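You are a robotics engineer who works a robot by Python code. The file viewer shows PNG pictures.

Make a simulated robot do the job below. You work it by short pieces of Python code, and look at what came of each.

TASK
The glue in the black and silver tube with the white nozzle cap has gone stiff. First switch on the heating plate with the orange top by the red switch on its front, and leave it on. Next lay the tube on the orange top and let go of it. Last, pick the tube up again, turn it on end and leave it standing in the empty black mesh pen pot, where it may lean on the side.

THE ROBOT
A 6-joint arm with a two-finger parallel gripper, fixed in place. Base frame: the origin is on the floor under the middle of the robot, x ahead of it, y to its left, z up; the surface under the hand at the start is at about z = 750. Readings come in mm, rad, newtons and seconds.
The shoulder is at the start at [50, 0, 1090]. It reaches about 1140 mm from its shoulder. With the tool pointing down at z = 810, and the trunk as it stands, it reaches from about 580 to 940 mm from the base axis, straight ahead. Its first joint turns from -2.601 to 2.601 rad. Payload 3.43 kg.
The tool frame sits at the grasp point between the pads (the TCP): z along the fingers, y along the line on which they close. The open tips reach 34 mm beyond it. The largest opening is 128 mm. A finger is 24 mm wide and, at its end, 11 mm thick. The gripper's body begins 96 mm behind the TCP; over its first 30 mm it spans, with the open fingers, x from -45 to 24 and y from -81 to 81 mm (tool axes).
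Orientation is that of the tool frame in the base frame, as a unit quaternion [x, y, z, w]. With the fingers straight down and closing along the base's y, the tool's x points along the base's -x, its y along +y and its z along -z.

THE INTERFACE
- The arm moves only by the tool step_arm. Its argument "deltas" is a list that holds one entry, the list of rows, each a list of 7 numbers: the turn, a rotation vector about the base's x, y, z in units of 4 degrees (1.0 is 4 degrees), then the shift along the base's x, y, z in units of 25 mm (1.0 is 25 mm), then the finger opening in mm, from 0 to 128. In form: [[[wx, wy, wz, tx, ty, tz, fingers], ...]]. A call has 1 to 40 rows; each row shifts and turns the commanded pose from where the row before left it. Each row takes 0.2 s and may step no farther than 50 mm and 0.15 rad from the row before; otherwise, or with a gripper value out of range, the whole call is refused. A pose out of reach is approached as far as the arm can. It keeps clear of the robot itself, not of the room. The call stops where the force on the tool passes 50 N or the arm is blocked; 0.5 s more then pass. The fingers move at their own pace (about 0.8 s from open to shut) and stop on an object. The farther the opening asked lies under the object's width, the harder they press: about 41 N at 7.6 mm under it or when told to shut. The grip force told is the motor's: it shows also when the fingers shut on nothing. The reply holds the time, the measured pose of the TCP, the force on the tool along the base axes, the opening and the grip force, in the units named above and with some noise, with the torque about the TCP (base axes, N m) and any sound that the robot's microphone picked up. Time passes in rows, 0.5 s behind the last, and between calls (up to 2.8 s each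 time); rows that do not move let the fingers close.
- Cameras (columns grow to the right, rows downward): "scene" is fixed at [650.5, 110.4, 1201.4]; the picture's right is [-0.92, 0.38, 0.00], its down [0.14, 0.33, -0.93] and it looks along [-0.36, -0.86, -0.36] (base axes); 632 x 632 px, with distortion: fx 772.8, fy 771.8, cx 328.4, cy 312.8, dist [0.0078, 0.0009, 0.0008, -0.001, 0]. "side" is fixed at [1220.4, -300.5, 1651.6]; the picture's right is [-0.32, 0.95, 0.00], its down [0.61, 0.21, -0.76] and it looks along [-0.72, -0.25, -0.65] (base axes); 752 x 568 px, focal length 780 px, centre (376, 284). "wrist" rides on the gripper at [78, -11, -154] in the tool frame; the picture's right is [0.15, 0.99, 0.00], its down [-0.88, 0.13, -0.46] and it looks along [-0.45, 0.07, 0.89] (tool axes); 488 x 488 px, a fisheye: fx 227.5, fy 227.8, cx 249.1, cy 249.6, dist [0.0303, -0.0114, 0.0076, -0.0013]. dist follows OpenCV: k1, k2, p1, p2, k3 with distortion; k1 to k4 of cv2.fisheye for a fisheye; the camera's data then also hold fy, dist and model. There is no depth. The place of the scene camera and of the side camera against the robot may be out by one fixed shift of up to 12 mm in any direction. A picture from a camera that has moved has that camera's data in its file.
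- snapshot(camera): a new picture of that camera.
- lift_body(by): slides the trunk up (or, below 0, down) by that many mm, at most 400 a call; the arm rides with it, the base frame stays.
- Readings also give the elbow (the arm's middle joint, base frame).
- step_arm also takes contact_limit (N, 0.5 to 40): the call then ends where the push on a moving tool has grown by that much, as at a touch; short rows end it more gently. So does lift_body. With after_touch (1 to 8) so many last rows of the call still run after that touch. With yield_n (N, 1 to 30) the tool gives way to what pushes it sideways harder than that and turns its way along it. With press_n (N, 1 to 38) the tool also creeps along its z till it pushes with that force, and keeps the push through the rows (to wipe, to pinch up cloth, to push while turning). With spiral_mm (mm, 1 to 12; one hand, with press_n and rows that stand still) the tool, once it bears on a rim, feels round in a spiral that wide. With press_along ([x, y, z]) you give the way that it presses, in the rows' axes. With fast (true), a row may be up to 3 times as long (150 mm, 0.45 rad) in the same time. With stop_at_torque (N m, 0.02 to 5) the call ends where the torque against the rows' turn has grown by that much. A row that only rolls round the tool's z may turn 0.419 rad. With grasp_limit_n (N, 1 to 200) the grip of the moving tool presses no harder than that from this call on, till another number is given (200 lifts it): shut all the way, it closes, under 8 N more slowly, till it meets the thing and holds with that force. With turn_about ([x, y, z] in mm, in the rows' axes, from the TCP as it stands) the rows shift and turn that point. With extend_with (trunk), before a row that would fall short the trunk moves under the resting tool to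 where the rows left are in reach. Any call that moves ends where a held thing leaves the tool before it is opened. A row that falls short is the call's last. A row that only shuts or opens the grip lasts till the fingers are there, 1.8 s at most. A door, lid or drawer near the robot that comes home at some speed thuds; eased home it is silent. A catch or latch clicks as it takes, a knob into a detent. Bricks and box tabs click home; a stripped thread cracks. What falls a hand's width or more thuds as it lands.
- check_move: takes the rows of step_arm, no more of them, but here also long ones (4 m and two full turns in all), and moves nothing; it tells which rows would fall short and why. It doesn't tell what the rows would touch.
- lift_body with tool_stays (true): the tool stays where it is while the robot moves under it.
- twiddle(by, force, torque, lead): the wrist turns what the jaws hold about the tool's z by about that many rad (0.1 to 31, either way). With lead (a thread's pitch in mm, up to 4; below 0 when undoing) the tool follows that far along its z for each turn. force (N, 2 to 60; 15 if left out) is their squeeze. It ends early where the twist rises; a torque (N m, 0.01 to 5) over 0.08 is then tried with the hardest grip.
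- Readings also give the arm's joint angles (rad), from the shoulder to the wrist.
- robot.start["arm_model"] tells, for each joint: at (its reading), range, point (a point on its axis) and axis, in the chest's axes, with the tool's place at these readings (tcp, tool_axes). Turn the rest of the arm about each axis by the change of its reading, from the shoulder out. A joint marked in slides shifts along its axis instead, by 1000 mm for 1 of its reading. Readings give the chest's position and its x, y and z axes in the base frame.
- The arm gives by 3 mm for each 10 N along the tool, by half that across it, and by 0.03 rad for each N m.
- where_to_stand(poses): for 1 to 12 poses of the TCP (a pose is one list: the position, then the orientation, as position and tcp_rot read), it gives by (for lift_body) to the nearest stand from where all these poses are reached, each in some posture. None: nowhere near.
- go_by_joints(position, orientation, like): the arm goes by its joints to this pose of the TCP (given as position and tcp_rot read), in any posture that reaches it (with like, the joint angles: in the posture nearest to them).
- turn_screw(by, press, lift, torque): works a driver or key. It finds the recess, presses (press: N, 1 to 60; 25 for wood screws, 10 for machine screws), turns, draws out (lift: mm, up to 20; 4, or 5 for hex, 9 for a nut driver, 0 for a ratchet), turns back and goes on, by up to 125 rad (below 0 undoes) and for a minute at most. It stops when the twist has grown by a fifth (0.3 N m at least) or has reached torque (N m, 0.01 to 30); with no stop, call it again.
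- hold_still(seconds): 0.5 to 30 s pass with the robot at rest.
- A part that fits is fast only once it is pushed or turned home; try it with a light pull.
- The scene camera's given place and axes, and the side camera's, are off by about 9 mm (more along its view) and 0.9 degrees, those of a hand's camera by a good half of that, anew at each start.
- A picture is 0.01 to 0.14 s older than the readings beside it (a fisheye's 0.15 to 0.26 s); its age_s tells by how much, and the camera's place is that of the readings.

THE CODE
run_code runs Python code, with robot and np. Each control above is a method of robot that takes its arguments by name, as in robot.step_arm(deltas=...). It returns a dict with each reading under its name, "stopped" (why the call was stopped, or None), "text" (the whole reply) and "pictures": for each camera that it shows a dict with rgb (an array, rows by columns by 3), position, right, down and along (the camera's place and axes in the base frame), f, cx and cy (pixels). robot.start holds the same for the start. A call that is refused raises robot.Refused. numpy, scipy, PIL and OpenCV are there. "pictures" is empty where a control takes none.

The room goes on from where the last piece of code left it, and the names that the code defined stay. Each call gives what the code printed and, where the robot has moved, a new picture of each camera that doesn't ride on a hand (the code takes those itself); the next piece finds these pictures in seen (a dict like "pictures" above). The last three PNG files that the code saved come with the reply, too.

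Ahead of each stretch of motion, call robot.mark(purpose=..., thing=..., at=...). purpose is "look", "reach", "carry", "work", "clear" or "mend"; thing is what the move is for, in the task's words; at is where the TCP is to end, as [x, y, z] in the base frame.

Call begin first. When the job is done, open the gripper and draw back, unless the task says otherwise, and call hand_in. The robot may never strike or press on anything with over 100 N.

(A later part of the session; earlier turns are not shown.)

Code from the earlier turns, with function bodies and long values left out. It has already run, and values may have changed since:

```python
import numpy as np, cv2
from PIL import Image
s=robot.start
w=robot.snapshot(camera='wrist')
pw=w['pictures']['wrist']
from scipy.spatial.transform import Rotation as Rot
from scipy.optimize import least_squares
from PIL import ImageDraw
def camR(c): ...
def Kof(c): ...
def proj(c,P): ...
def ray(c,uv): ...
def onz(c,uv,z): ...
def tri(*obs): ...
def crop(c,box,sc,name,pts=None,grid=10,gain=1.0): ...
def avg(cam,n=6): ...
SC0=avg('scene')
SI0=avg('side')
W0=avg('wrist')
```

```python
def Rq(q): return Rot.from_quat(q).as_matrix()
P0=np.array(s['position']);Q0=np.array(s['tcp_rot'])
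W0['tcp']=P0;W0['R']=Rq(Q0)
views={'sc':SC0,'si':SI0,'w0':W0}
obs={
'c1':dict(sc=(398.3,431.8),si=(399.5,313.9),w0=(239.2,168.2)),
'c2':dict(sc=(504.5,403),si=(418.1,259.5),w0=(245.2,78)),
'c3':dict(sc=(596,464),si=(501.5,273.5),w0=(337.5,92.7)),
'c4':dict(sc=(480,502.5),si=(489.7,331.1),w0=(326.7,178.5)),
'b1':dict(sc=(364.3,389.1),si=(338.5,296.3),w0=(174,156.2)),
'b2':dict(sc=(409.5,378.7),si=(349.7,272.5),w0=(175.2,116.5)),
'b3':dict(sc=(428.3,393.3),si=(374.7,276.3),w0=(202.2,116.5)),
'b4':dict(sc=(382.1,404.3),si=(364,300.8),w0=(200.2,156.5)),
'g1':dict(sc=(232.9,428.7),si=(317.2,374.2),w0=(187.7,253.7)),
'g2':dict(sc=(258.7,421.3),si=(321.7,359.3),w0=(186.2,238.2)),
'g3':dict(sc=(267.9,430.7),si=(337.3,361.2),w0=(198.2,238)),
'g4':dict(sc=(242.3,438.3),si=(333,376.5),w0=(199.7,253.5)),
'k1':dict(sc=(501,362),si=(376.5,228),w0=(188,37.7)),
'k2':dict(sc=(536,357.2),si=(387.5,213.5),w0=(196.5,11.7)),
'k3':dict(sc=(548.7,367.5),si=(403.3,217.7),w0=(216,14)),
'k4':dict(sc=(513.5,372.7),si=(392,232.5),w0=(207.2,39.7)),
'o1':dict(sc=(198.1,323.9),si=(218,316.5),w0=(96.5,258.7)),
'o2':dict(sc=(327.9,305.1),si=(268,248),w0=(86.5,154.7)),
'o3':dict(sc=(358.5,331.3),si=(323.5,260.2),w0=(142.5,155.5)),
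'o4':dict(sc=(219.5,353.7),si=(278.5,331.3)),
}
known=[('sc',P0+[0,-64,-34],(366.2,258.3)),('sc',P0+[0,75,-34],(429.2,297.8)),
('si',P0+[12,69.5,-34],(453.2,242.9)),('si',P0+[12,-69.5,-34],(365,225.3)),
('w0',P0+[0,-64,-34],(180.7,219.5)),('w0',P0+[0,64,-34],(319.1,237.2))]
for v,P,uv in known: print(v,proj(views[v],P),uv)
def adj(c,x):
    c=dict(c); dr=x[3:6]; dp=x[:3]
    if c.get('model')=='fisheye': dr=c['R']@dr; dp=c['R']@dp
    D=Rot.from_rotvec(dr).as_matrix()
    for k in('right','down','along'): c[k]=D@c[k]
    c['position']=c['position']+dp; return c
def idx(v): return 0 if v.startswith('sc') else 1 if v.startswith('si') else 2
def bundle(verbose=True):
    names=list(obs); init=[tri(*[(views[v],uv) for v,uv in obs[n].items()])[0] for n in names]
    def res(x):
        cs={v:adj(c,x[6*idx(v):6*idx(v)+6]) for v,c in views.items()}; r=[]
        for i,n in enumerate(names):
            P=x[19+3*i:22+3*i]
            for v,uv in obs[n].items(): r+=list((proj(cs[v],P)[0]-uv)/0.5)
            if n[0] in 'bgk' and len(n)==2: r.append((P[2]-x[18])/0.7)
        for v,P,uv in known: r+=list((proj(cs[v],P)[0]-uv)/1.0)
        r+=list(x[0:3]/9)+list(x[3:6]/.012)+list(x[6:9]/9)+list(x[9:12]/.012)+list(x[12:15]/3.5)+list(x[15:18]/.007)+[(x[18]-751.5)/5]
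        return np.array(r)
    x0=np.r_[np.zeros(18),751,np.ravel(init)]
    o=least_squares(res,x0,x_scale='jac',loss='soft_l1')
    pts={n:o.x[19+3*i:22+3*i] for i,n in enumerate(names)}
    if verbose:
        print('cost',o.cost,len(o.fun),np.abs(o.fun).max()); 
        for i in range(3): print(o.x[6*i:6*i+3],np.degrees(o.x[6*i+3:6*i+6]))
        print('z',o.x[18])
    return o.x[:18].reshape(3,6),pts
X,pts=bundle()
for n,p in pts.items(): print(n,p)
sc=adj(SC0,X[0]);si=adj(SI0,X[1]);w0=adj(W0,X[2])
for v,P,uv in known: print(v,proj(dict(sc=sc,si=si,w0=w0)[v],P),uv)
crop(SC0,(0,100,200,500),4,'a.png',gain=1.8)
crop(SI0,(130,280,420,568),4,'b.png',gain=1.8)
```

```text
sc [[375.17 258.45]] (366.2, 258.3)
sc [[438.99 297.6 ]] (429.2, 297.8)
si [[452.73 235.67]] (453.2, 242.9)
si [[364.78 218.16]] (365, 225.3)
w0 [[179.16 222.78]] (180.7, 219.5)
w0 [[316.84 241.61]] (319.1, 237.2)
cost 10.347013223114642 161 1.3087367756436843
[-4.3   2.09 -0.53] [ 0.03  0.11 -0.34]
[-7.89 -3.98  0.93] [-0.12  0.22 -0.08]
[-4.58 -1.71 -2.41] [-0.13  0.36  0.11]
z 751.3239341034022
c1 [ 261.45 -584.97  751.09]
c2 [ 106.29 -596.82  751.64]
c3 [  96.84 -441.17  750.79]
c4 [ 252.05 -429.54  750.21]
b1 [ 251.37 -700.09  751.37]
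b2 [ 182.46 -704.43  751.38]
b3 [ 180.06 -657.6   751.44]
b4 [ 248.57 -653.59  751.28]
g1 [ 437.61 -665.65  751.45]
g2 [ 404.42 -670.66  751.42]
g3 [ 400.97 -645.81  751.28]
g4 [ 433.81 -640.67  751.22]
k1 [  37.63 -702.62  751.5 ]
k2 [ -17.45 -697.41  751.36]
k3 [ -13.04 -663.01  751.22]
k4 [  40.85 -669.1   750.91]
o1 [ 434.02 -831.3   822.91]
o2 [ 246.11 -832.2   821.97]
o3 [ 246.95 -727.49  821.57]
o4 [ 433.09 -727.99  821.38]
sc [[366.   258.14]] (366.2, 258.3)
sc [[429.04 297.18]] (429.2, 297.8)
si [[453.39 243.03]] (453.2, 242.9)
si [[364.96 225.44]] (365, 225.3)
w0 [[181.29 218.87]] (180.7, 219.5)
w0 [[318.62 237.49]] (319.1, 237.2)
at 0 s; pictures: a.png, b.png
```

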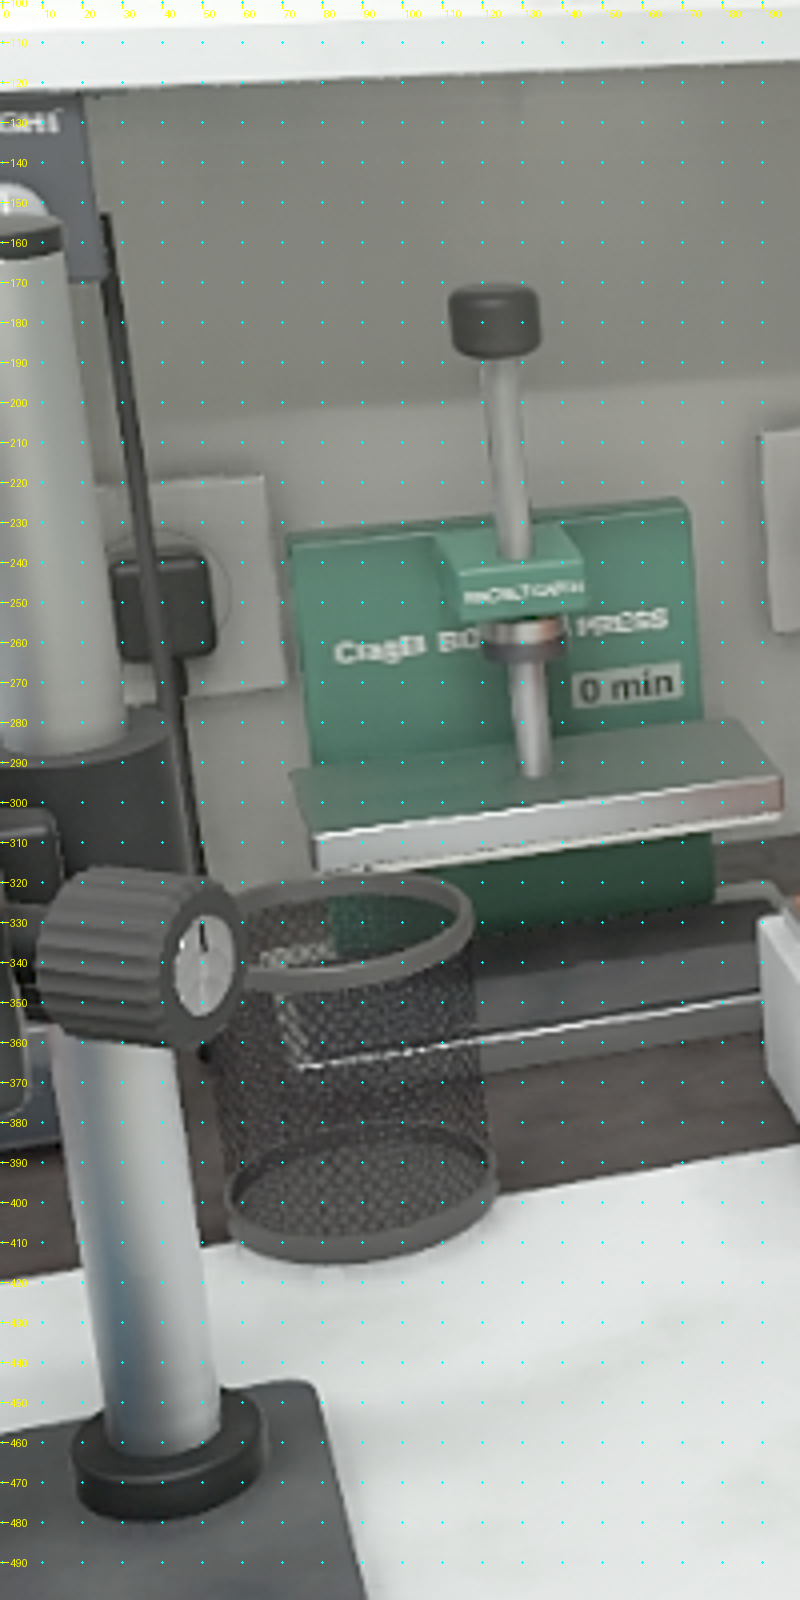

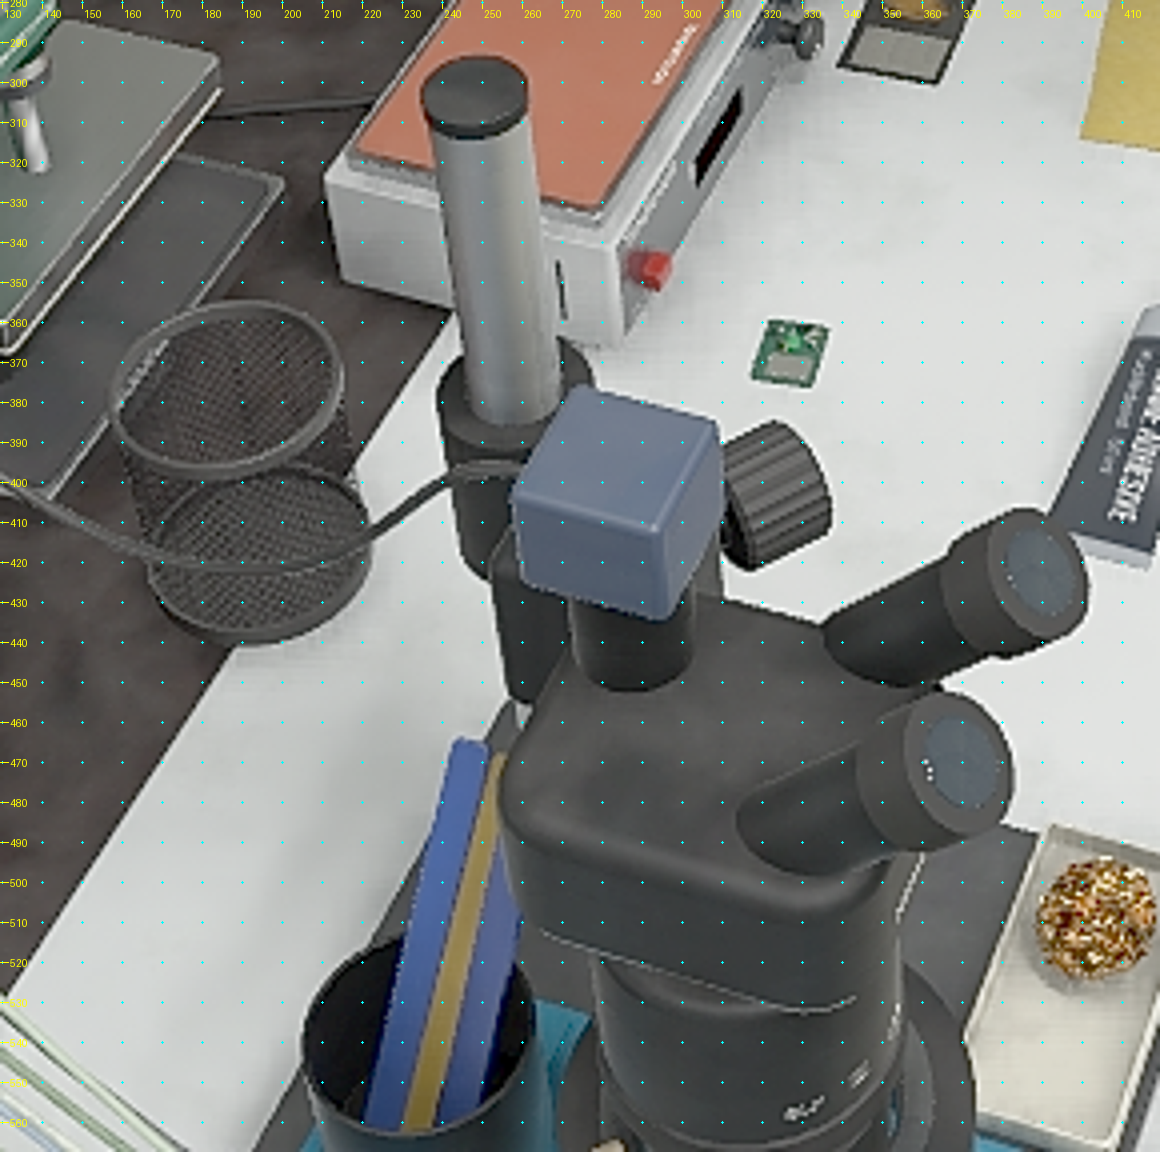

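```python
print('button',tri((sc,(239.3,390.6)),(si,(295.2,347.3))))
print('pot top',tri((sc,(83,331)),(si,(186.3,376))))
print('pot bot',tri((sc,(89.5,399)),(si,(193.5,417.5))))
print('post top',tri((sc,(-2,157)),(si,(248,302))))
print('post base',onz(sc,(41,463),778))
print('knob',tri((sc,(35,339)),(si,(322,403))))
print('press knob',tri((sc,(123,179)),(si,(118,238))))
print('press plate corner',tri((sc,(195,294)),(si,(184,295))), tri((sc,(78,309)),(si,(131,362))))
print('nozzle tip',tri((sc,(365.5,465)),(si,(428.5,347)),(w0,(274,220))))
print('tail +y',tri((sc,(243,522)),(si,(416.7,421.6)),(w0,(270.7,281.2))))
print('tail -y',tri((sc,(229.7,497)),(w0,(250.7,279))))
print('marker',tri((sc,(134,90)),(si,(120,161))),tri((sc,(219,85)),(si,(142,114))))
for z in (1090,1100,1110):
    print(z,[onz(sc,u,z) for u in[(0,108),(350,96)]],[onz(si,u,z) for u in [(0,333),(340,5)]])
def circ(c,r,n=36):
    a=np.linspace(0,2*np.pi,n,endpoint=False); return np.array(c)+np.c_[r*np.cos(a),r*np.sin(a),0*a]
crop(SC0,(220,375,260,410),20,'a.png',grid=5)
crop(SI0,(275,330,310,370),20,'b.png',grid=5)
crop(SC0,(220,445,380,535),9,'c.png')
```

```text
button (array([ 415.31, -710.97,  775.83]), [0.2, 0.2])
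pot top (array([ 581.46, -800.69,  846.79]), [0.3, 0.3])
pot bot (array([ 582.04, -804.72,  754.43]), [1.2, 1.2])
post top (array([ 646.75, -645.45, 1083.98]), [0.3, 0.3])
post base [ 648.92 -627.66  778.  ]
knob (array([ 638.58, -568.27,  935.93]), [0.0, 0.0])
press knob (array([ 500.55, -925.49, 1002.51]), [1.0, 1.0])
press plate corner (array([ 421.7 , -895.17,  841.18]), [1.0, 1.0]) (array([ 578.26, -893.17,  842.23]), [0.9, 0.9])
nozzle tip (array([ 339.22, -512.07,  767.42]), [0.3, 0.4, 0.2])
tail +y (array([ 478.85, -490.02,  750.48]), [0.2, 0.1, 0.1])
tail -y (array([ 479.12, -532.97,  751.34]), [0.7, 0.7])
marker (array([ 478.93, -908.4 , 1116.55]), [0.4, 0.4]) (array([ 357.8 , -950.03, 1116.71]), [0.1, 0.1])
1090 [array([  635.38, -1019.37,  1090.  ]), array([  135.51, -1009.07,  1090.  ])] [array([ 780.24, -865.1 , 1090.  ]), array([-196.54, -856.25, 1090.  ])]
1100 [array([ 636.35, -917.29, 1100.  ]), array([ 181.57, -907.91, 1100.  ])] [array([ 787.93, -855.13, 1100.  ]), array([-171.5 , -846.44, 1100.  ])]
1110 [array([ 637.33, -815.2 , 1110.  ]), array([ 227.63, -806.75, 1110.  ])] [array([ 795.61, -845.17, 1110.  ]), array([-146.45, -836.63, 1110.  ])]
at 0 s; pictures: a.png, b.png, c.png
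```

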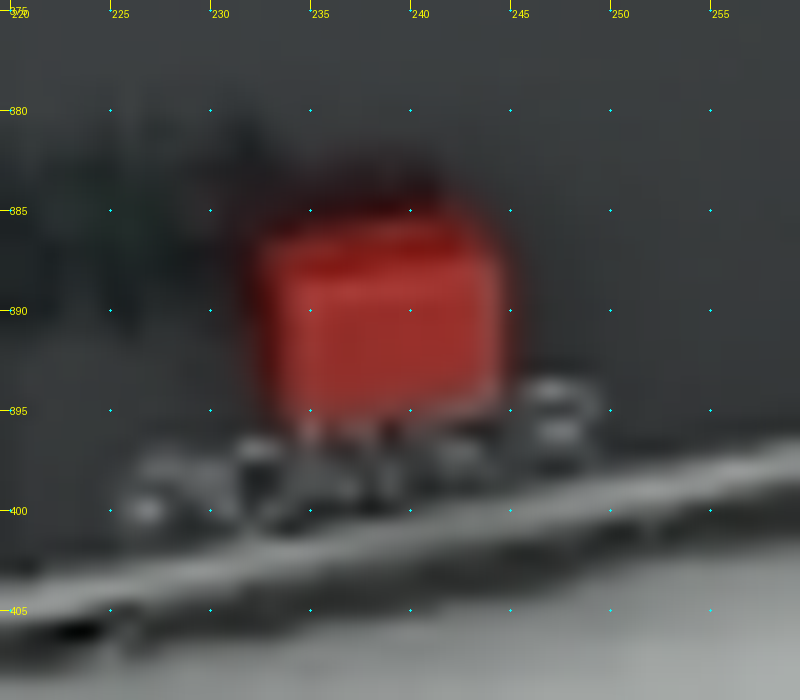

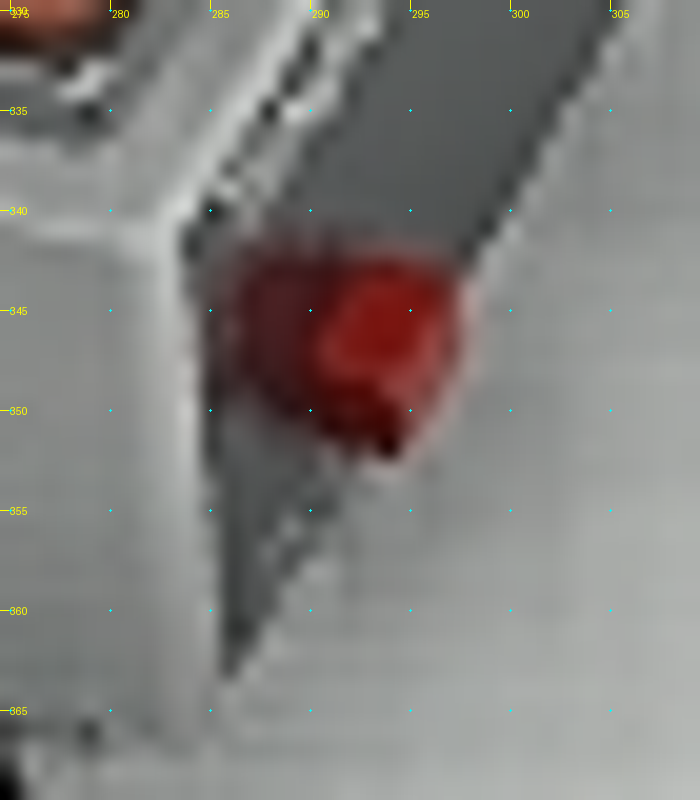

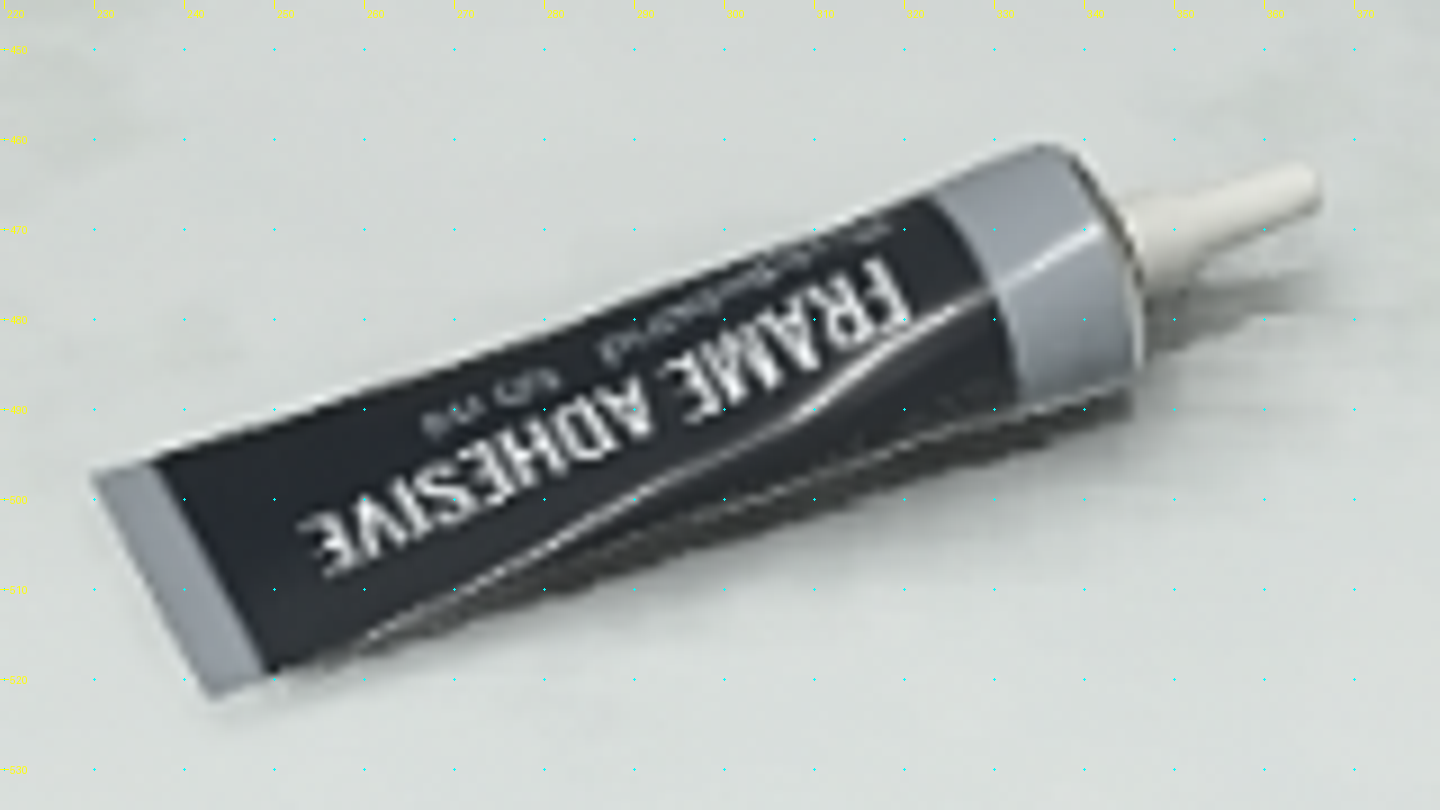

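```python
AM=s['arm_model']; CH=np.array(s['chest position'])
def fk(q,chest=None):
    chest=CH if chest is None else chest
    R=np.eye(3);t=np.zeros(3)
    for i in range(7):
        a=np.array(AM['axis'][i]);d=q[i]-AM['at'][i];p=np.array(AM['point'][i])
        if not a.any(): continue
        a=a/np.linalg.norm(a)
        if AM['slides'][i]: t=t+R@(a*d*1000)
        else:
            D=Rot.from_rotvec(a*d).as_matrix(); t=t+R@(p-D@p); R=R@D
    return R@np.array(AM['tcp'])+t+chest, R@np.array(AM['tool_axes']).T
def ik(P,R,q0):
    ii=[0,1,3,4,5,6]
    def f(x):
        q=np.zeros(7);q[ii]=x;p,r=fk(q); return np.r_[(p-P)/300,Rot.from_matrix(r@R.T).as_rotvec()]
    o=least_squares(f,np.array(q0)[ii]);q=np.zeros(7);q[ii]=o.x;return q
def Rx(a):return Rot.from_euler('x',a,degrees=True).as_matrix()
def Ry(a):return Rot.from_euler('y',a,degrees=True).as_matrix()
def Rz(a):return Rot.from_euler('z',a,degrees=True).as_matrix()
RD=np.diag([-1.,1,-1])
q0=np.array(s['joint angles'])
Rb=Rx(-35)@RD; print(Rb[:,2], ik([415,-683,797],Rb,q0))
Rg=Ry(-30)@RD; print(Rg[:,2], ik([370,-512,788],Rg,q0)); qp=ik([300,-775,860],Rg,q0);print(qp)
for psi in(-20,-30,-40,-50):
    Rp=Rz(180+psi)@Ry(46)@RD
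    for z in (880,990):
        print(psi,z,Rp[:,2],ik([575,-797,z],Rp,[1,1.5,0,.3,0,-.8,-2.8]))
# pot fit overlay
pot=np.array([581.5,-801.5])
crop(SC0,(35,305,135,425),9,'a.png',pts=np.r_[proj(sc,circ([*pot,847],41)),proj(sc,circ([*pot,750],41))],gain=1.8,grid=10)
crop(SI0,(145,345,235,450),10,'b.png',pts=np.r_[proj(si,circ([*pot,847],41)),proj(si,circ([*pot,750],41))],gain=1.8,grid=10)
def boxpts(lo,hi,n=6):
    out=[]
    for ax in range(3):
        o=[i for i in range(3) if i!=ax]
        for a in(lo[o[0]],hi[o[0]]):
            for b in(lo[o[1]],hi[o[1]]):
                for t in np.linspace(lo[ax],hi[ax],n):
                    p=np.zeros(3);p[ax]=t;p[o[0]]=a;p[o[1]]=b;out.append(p)
    return np.array(out)
G=np.r_[boxpts([-28,-82,-150],[28,82,-96]),boxpts([62,-30,-190],[105,10,-145]),circ([0,0,-246],45)]
Gw=G@RD.T+P0
crop(SC0,(335,0,520,200),6,'c.png',pts=proj(sc,Gw),gain=1.5,grid=0)
```

```text
[ 0.   -0.57 -0.82] [ 0.98  1.43  0.    0.14 -0.41 -0.95 -0.82]
[ 0.5   0.   -0.87] [ 1.2   1.41  0.    0.04  0.51 -1.25 -1.33]
[ 1.41  1.55  0.    0.27  0.52 -1.47 -1.44]
-20 880 [ 0.68 -0.25 -0.69] [ 1.12  1.52  0.    0.3   0.64 -0.99 -4.12]
-20 990 [ 0.68 -0.25 -0.69] [ 1.12  1.66  0.    0.3   0.6  -1.1  -4.03]
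-30 880 [ 0.62 -0.36 -0.69] [ 1.09  1.52  0.    0.28  0.52 -0.87 -3.91]
-30 990 [ 0.62 -0.36 -0.69] [ 1.09  1.66  0.    0.28  0.48 -0.99 -3.83]
-40 880 [ 0.55 -0.46 -0.69] [ 1.05  1.52  0.    0.27  0.36 -0.78 -3.65]
-40 990 [ 0.55 -0.46 -0.69] [ 1.05  1.66  0.    0.27  0.32 -0.92 -3.59]
-50 880 [ 0.46 -0.55 -0.69] [ 1.01  1.52  0.    0.26  0.15 -0.73 -3.35]
-50 990 [ 0.46 -0.55 -0.69] [ 1.01  1.66  0.    0.26  0.13 -0.87 -3.33]
at 0 s; pictures: a.png, b.png, c.png
```

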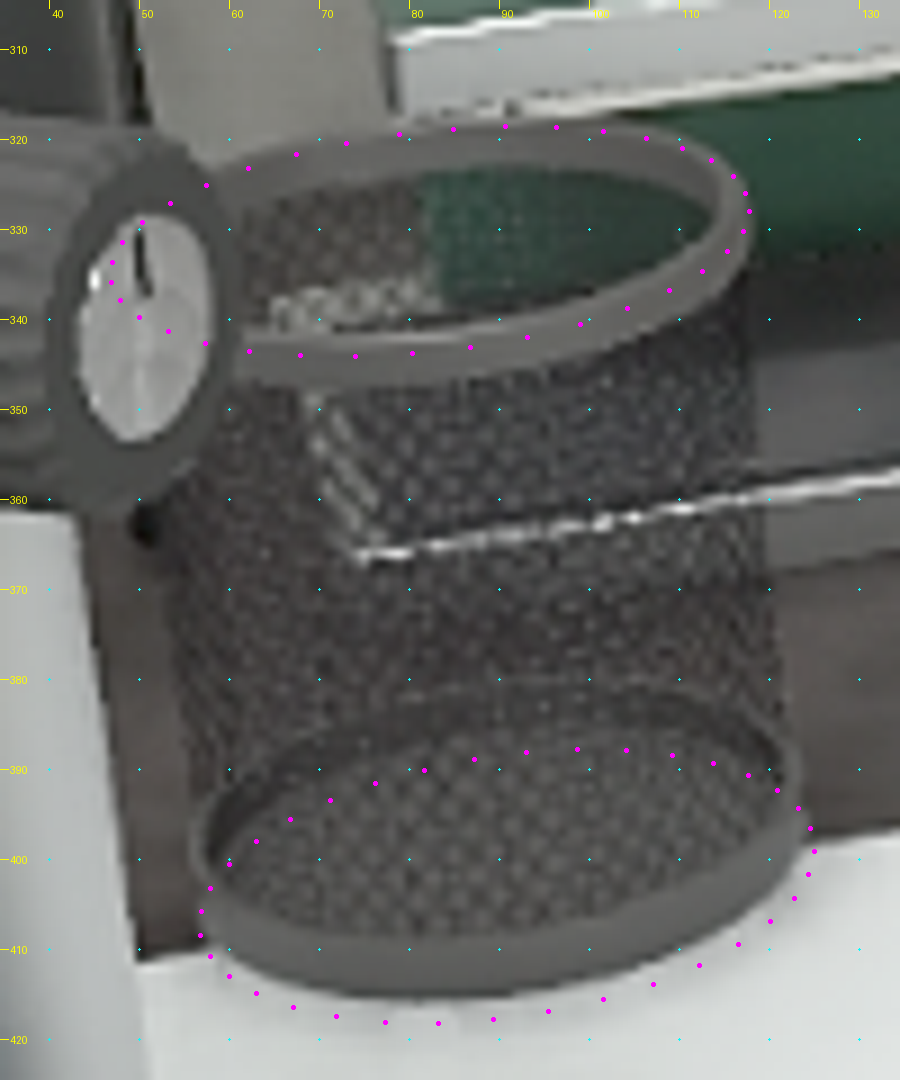

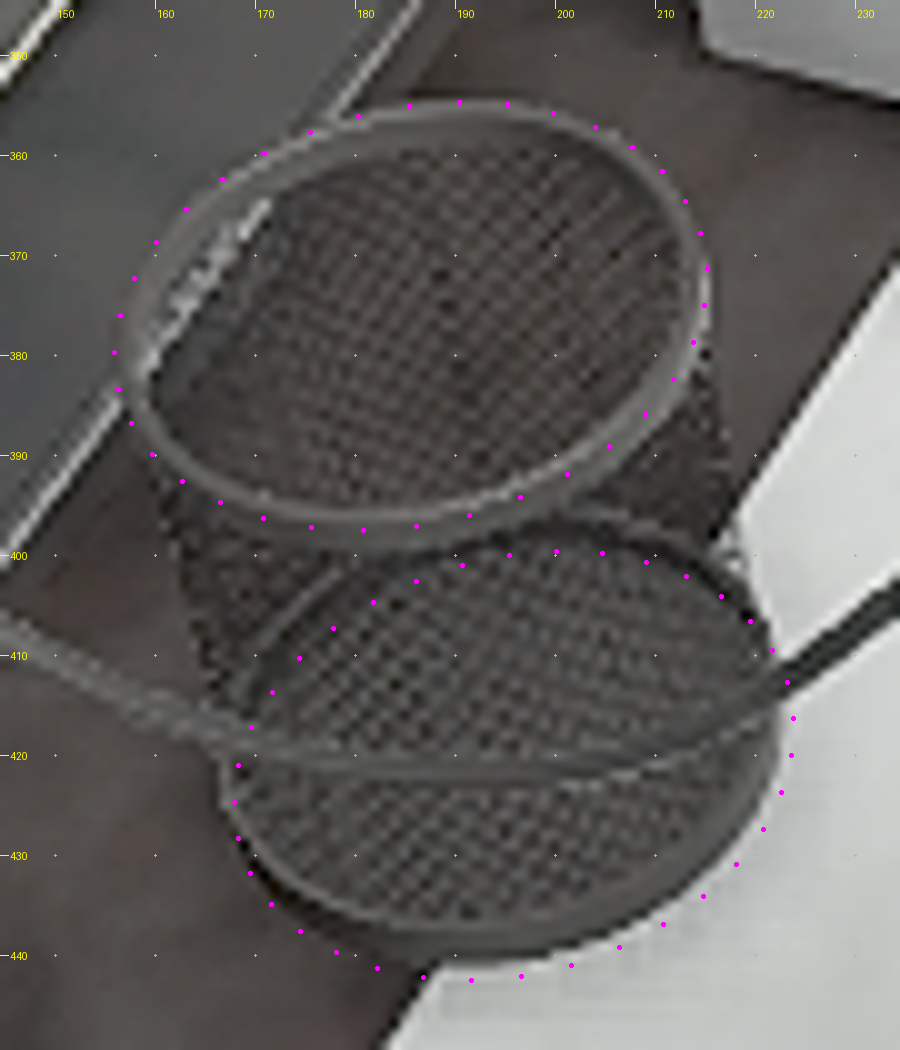

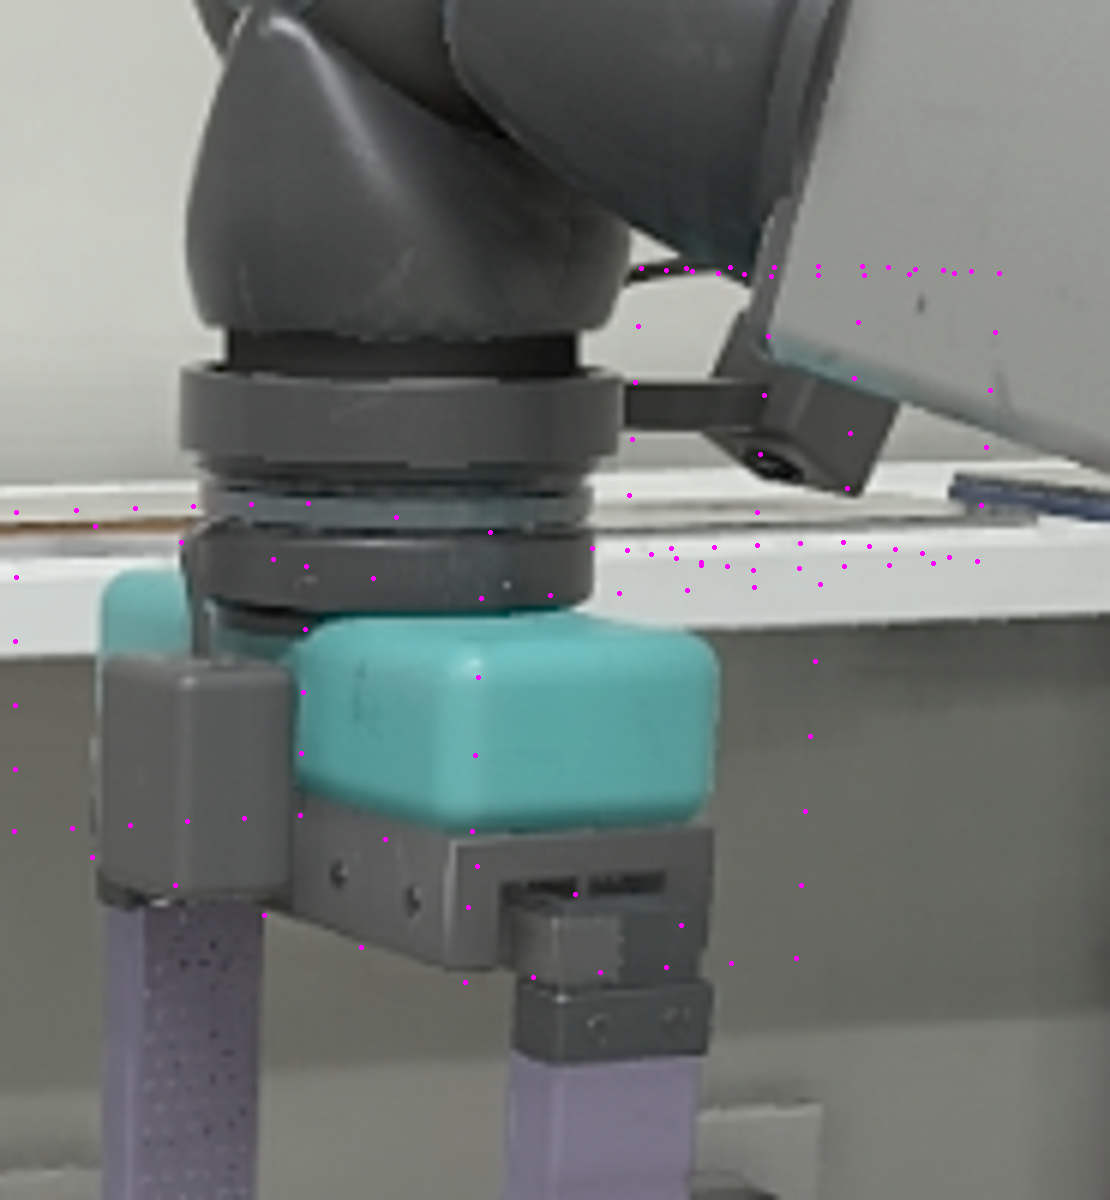

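```python
from scipy.interpolate import PchipInterpolator
from scipy.spatial.transform import Slerp
last=dict(s)
def cur(): return np.array(last['position'],float),Rq(last['tcp_rot'])
def rows_from(Ps,Rs,gs):
    return [[*(Rot.from_matrix(Rs[i+1]@Rs[i].T).as_rotvec()/np.radians(4)).tolist(),*((Ps[i+1]-Ps[i])/25).tolist(),float(gs[i+1])] for i in range(len(Ps)-1)]
def sample(fn,vmax=32,wmax=0.125,ease=0.25):
    u=np.linspace(0,1,400); S=[fn(a) for a in u]
    c=np.r_[0,np.cumsum([max(np.linalg.norm(S[i+1][0]-S[i][0])/vmax,Rot.from_matrix(S[i+1][1]@S[i][1].T).magnitude()/wmax,1e-9) for i in range(399)])]
    n=max(2,int(np.ceil(c[-1]/(1-ease)))); t=np.linspace(0,1,1001)
    v=np.minimum(1,np.minimum(t,1-t)/max(ease,1e-6)); sv=np.cumsum(v); sv=(sv-sv[0])/(sv[-1]-sv[0])
    uu=np.interp(np.interp(np.linspace(0,1,n+1),t,sv)*c[-1],c,u); S=[fn(a) for a in uu]
    return [x[0] for x in S],[x[1] for x in S],[x[2] for x in S]
def bez(C,u):
    C=np.array(C,float)
    while len(C)>1: C=C[:-1]*(1-u)+C[1:]*u
    return C[0]
def ramp(u,a,b): return float(np.clip((u-a)/(b-a),0,1))
def mkpath(C,Ra,Rb,g,rwin=(0,1),**k):
    rv=Rot.from_matrix(Rb@Ra.T).as_rotvec()
    return sample(lambda u:(bez(C,u),Rot.from_rotvec(rv*ramp(u,*rwin)).as_matrix()@Ra,g(u) if callable(g) else g),**k)
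def run(rows,**k):
    global last
    r=robot.step_arm(deltas=[rows],**k); last=r; print(r['text']); return r
def wrist(n=4):
    c=avg('wrist',n); c['tcp'],c['R']=cur(); return c
Rbtn=Rx(-40)@Rz(-90)@RD
Rg=Ry(-35)@Rz(180)@RD
Rpl=Rz(-10)@Rg
Rpot=Rz(-40)@Ry(-41)@RD
BTN=np.array([415.5,-711,775.5])
lead=Rbtn@np.array([-12,0,34.]); print(lead)
Pst=BTN-lead+[0,22,4]
chain=[(P0,Rq(Q0)),(Pst,Rbtn),(np.array([366,-512,788.]),Rg),(np.array([300,-770,900.]),Rpl),(np.array([300,-770,859.]),Rpl),(np.array([572,-797,990.]),Rpot),(np.array([572,-797,875.]),Rpot)]
q=q0
for P,R in chain: q=ik(P,R,q); print(P,q,'wrist',P-246*R[:,2])
rr=rows_from([c[0] for c in chain],[c[1] for c in chain],[40]*len(chain))
print(robot.check_move(deltas=[rr])['text'])
path1=mkpath([P0,[380,-600,900],Pst+[0,25,25],Pst],Rq(Q0),Rbtn,0,rwin=(0,0.9))
rows1=rows_from(*path1);print(len(rows1));print(robot.check_move(deltas=[rows1])['text'])
```

```text
[  0.   -31.05 -18.33]
[ 288.1 -562.4  987.6] [ 1.17  1.8   0.    0.11  0.   -1.8  -1.17] wrist [ 288.1 -562.4 1233.6]
[ 415.5  -657.95  797.83] [ 0.94  1.4   0.    0.11 -0.52 -0.88  0.86] wrist [ 415.5  -499.83  986.28]
[ 366. -512.  788.] [ 1.24  1.39  0.    0.03  0.61 -1.23  1.74] wrist [ 224.9  -512.    989.51]
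[ 300. -770.  900.] [ 1.42  1.59  0.    0.23  0.58 -1.4   1.85] wrist [ 161.04 -745.5  1101.51]
[ 300. -770.  859.] [ 1.42  1.53  0.    0.23  0.59 -1.36  1.82] wrist [ 161.04 -745.5  1060.51]
[ 572. -797.  990.] [ 1.05  1.68  0.    0.28  0.27 -1.01 -0.42] wrist [ 448.37 -693.26 1175.66]
[ 572. -797.  875.] [ 1.05  1.53  0.    0.28  0.3  -0.87 -0.46] wrist [ 448.37 -693.26 1060.66]
every row is in reach
19
every row is in reach
at 0 s; pictures: scene, side
```

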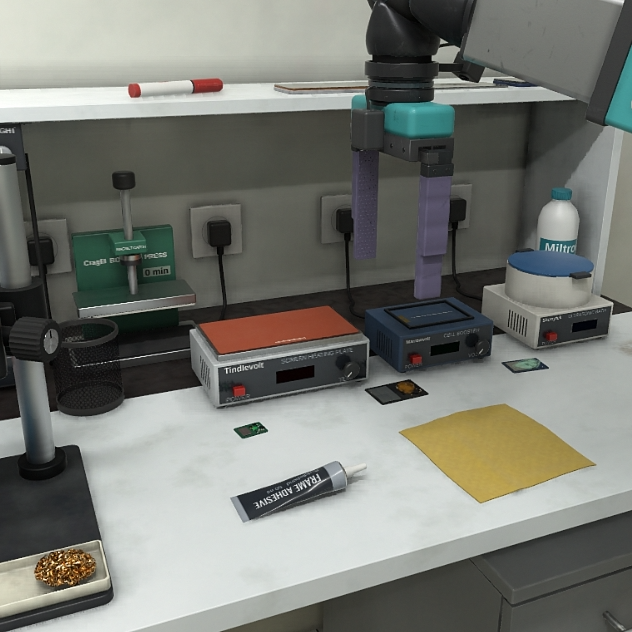

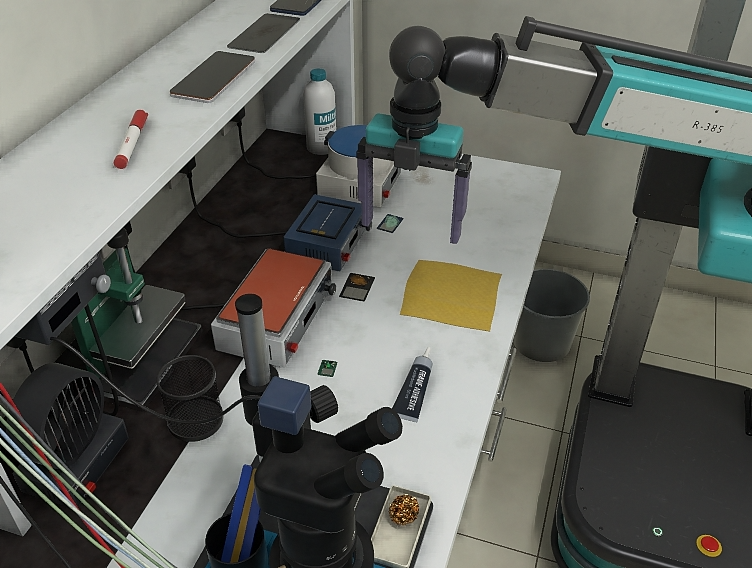

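```python
robot.mark(purpose='reach',thing='red switch of the heating plate with the orange top',at=Pst.round(1).tolist())
r=run(rows1)
W1=wrist(); w1=adj(W1,X[2]); SC1=avg('scene');SI1=avg('side')
P,R=cur(); print(P-Pst, np.degrees(Rot.from_matrix(R@Rbtn.T).as_rotvec()))
tips=np.array([[a,b,34] for a in(-12,12) for b in(-11,11)])@R.T+P
crop(W1,(150,130,350,330),5,'a.png',pts=proj(w1,np.r_[tips,[BTN]]))
crop(SC1,(200,340,300,440),9,'b.png',pts=proj(sc,np.r_[tips,[BTN]]))
crop(SI1,(270,300,370,390),9,'c.png',pts=proj(si,np.r_[tips,[BTN]]))
```

```text
t: 4.3
position: [415.1, -658.3, 797.3]
tcp_rot: [0.665, 0.664, -0.24, 0.242]
ft_force: [-0.2, 0.0, 0.0]
torque: [0.0, 0.02, -0.02]
width: 0.0
gripper_force: 31.5
joint angles: [0.939, 1.407, 0.0, 0.108, -0.51, -0.878, 0.855]
elbow: [357.6, -422.1, 1001.2]
joints allow a turn about the tool's z of: [2.094, -3.84]
trunk travel left (down, up): [-565.0, 145.0]
chest position: [-0.7, -0.1, 1089.9]
chest axes: [[1.0, -0.0003, 0.0001], [0.0003, 1.0, 0.0], [-0.0001, 0.0, 1.0]]
[-0.4  -0.35 -0.53] [ 0.13 -0.18 -0.02]
at 4 s; pictures: scene, side, a.png, b.png, c.png
```

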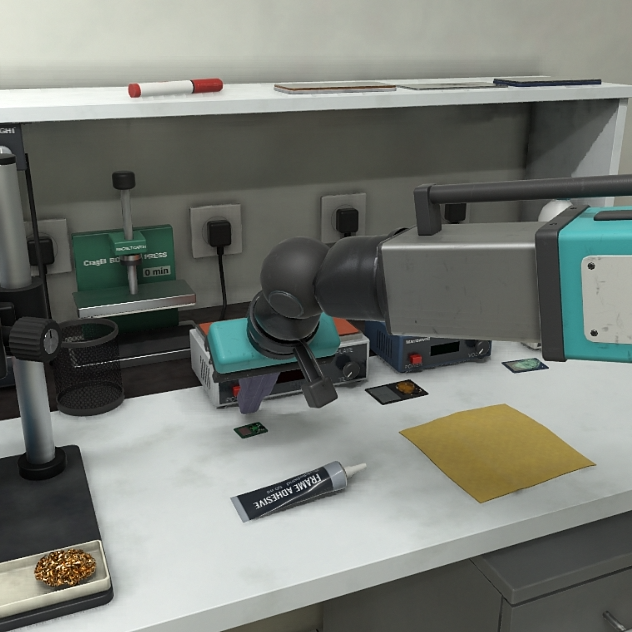

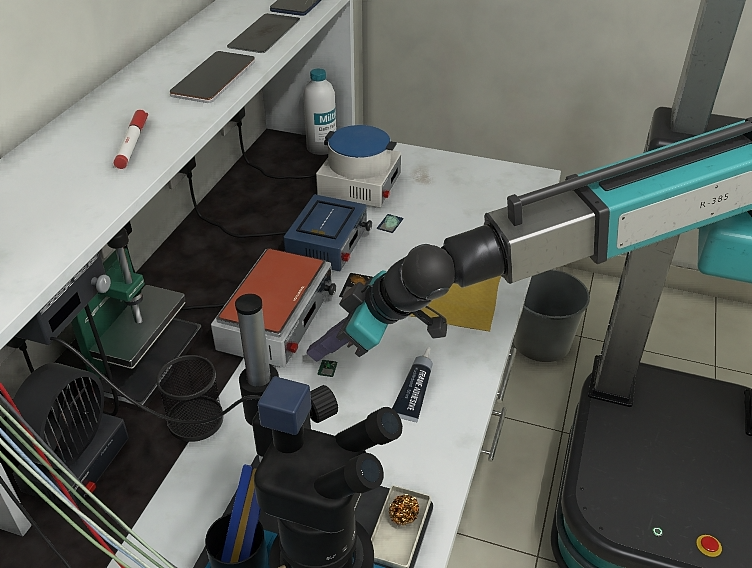

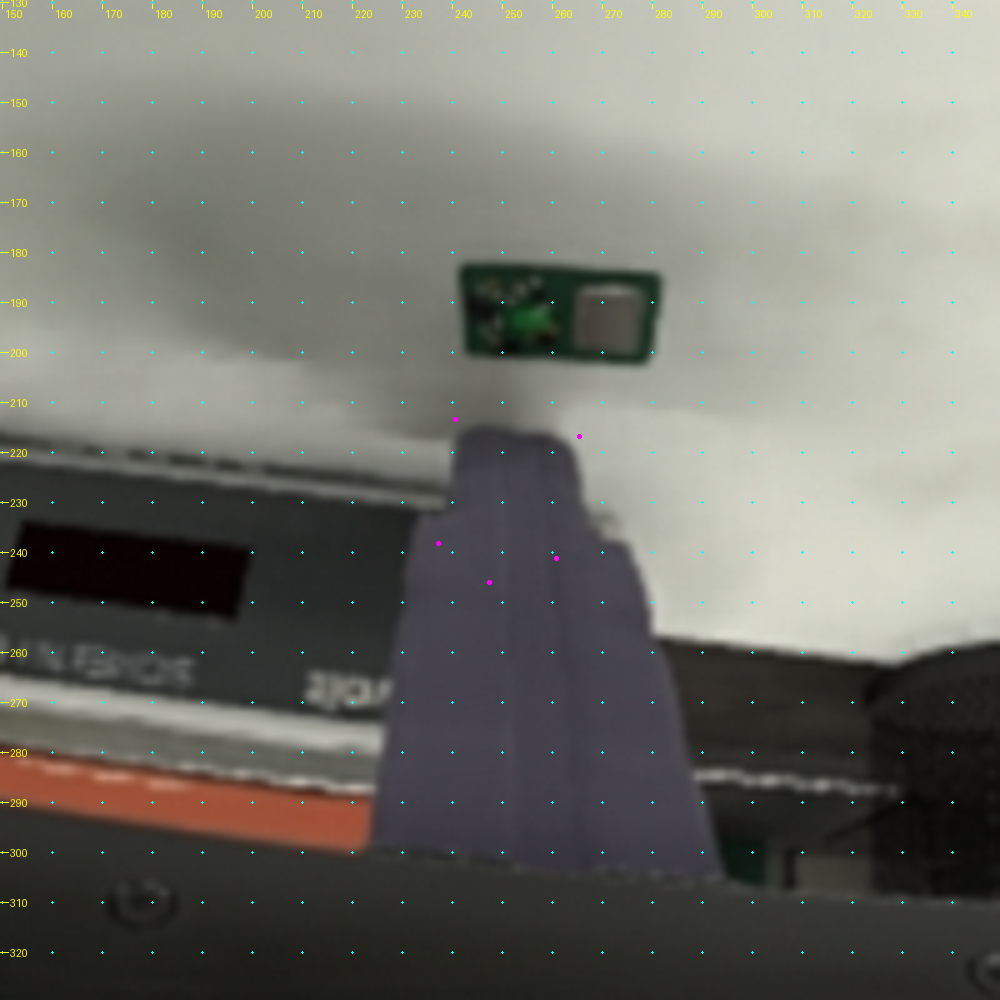

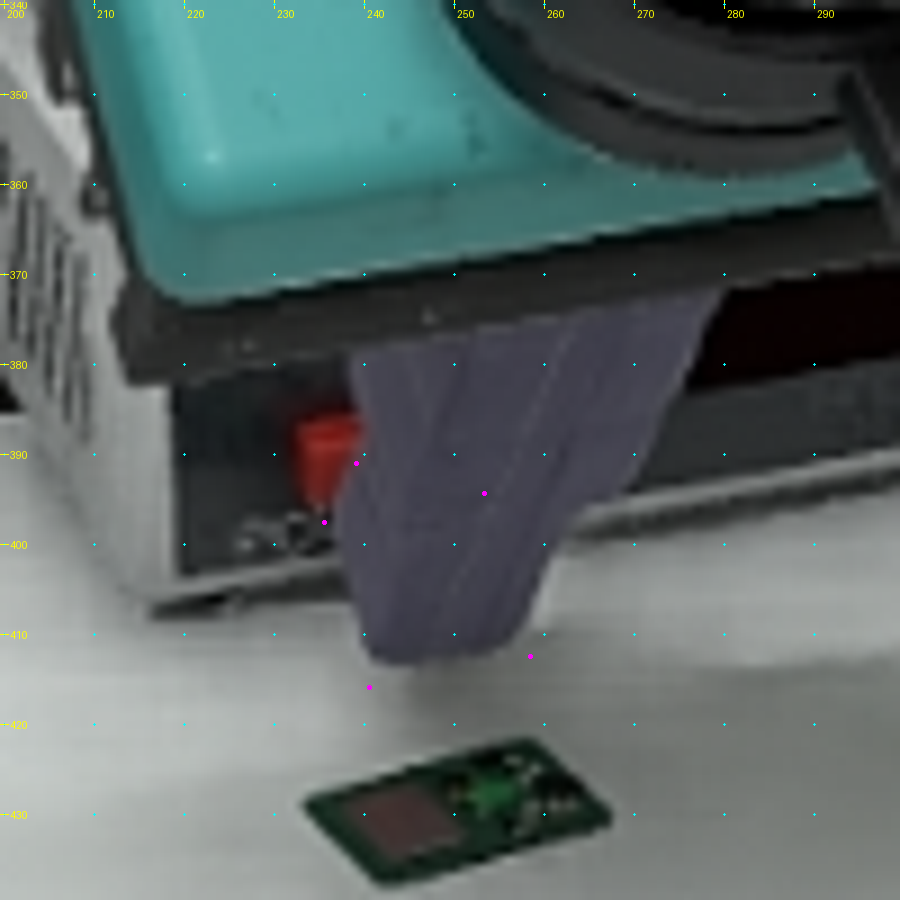

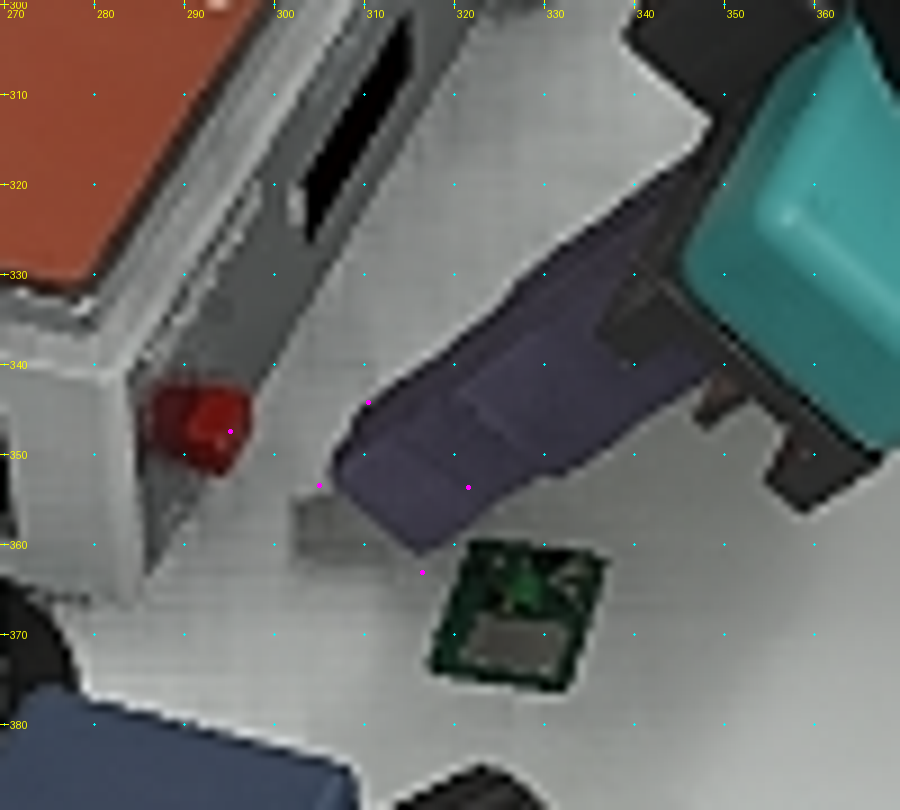

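```python
views['w1']=W1
for n,uv in dict(g3=(241.3,181.9),g4=(282.1,184.1),g1=(279.7,202.7),g2=(242.5,200.5)).items(): obs[n]['w1']=uv
obs['d1']=dict(sc=(275.5,370.9),w1=(197.1,253.5));obs['d2']=dict(sc=(313.7,364.7),w1=(150.5,246.7),si=(314.8,301))
obs['d3']=dict(sc=(313.9,376.1),w1=(153.7,233.5));obs['d4']=dict(sc=(275.9,383.3),w1=(199.9,238.7),si=(303.8,326.8))
X,pts=bundle()
sc=adj(SC0,X[0]);si=adj(SI0,X[1]);w0=adj(W0,X[2]);w1=adj(W1,X[2])
for n in('g1','o1','o2','o3','o4','d1','d2','d3','d4'):print(n,pts[n])
print('button',tri((sc,(239.2,391.8)),(si,(295.8,347.8))))
print('nozzle tip',tri((sc,(365.5,465)),(si,(428.5,347)),(w0,(274,220))))
print('tail +y',tri((sc,(243,522)),(si,(416.7,421.6)),(w0,(270.7,281.2))))
print('tail -y',tri((sc,(229.7,497)),(w0,(250.7,279))))
crop(W1,(0,0,488,488),2,'a.png',grid=0,gain=1.5)
```

```text
cost 13.380249706966442 189 1.5992818368769122
[-2.36  4.35  2.82] [ 0.27  0.18 -0.32]
[-2.85 -3.95  4.2 ] [ 0.07  0.28 -0.01]
[-4.95 -1.76 -3.21] [-0.21  0.51  0.07]
z 749.4142387179686
g1 [ 438.1  -665.58  749.56]
o1 [ 434.7  -832.29  820.63]
o2 [ 245.85 -833.49  819.87]
o3 [ 246.69 -728.07  819.9 ]
o4 [ 433.68 -728.43  819.47]
d1 [ 365.31 -720.52  787.09]
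d2 [ 314.72 -717.92  787.32]
d3 [ 311.35 -725.12  768.25]
d4 [ 365.86 -717.5   771.46]
button (array([ 416.07, -710.09,  772.93]), [0.1, 0.1])
nozzle tip (array([ 339.17, -511.24,  766.21]), [0.3, 0.4, 0.2])
tail +y (array([ 479.4 , -488.96,  749.  ]), [0.3, 0.2, 0.2])
tail -y (array([ 479.73, -532.15,  749.71]), [0.8, 0.8])
at 4 s; pictures: a.png
```

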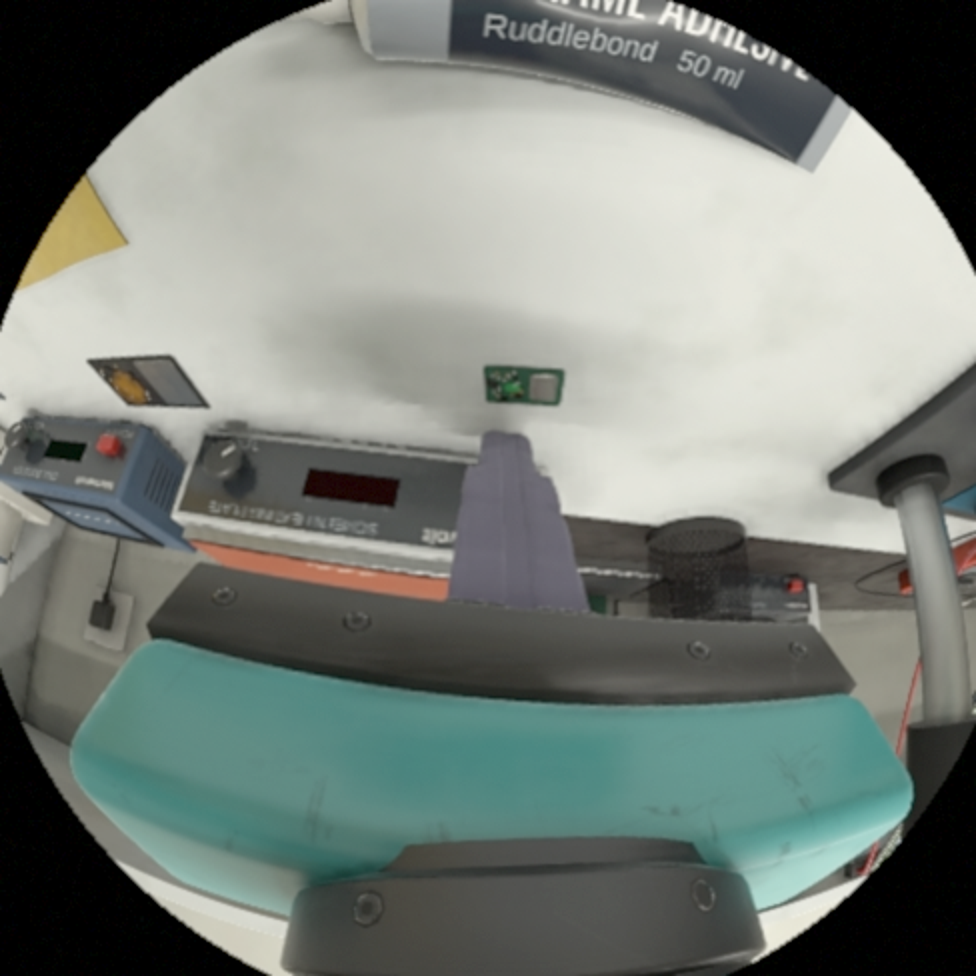

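```python
P,R=cur()
Pc=np.array([416,-680.4,793.2])
robot.mark(purpose='work',thing='red switch of the heating plate with the orange top',at=(Pc+[0,-4,0]).tolist())
Ps=[P,np.array([415.7,-664,794.5]),np.array([416,-669,793.2]),Pc+[0,7,0],Pc+[0,4,0],Pc+[0,2,0]]+[Pc+[0,2-1.1*i,0] for i in range(1,11)]
Ps+=[Ps[-1]+[0,7,0],Ps[-1]+[0,18,3]]
r=run(rows_from(Ps,[R]*len(Ps),[0]*len(Ps)),contact_limit=7,after_touch=2)
print(r['stopped'])
W2=wrist();SC2=avg('scene');SI2=avg('side')
crop(W2,(90,180,330,330),5,'a.png',grid=0)
crop(SI2,(270,300,370,390),9,'c.png')
```

```text
t: 7.5
position: [414.8, -659.4, 796.2]
tcp_rot: [0.665, 0.664, -0.242, 0.243]
ft_force: [-0.1, -0.4, 0.0]
torque: [0.03, 0.03, -0.04]
width: 0.0
gripper_force: 32.2
joint angles: [0.941, 1.403, 0.0, 0.108, -0.515, -0.874, 0.857]
elbow: [359.6, -419.4, 1001.5]
joints allow a turn about the tool's z of: [2.094, -3.84]
a touch in row 10; it went on from row 16
trunk travel left (down, up): [-565.0, 145.0]
chest position: [-0.8, -0.1, 1089.9]
chest axes: [[1.0, -0.0003, 0.0001], [0.0003, 1.0, 0.0], [-0.0001, 0.0, 1.0]]
None
at 8 s; pictures: scene, side, a.png, c.png
```

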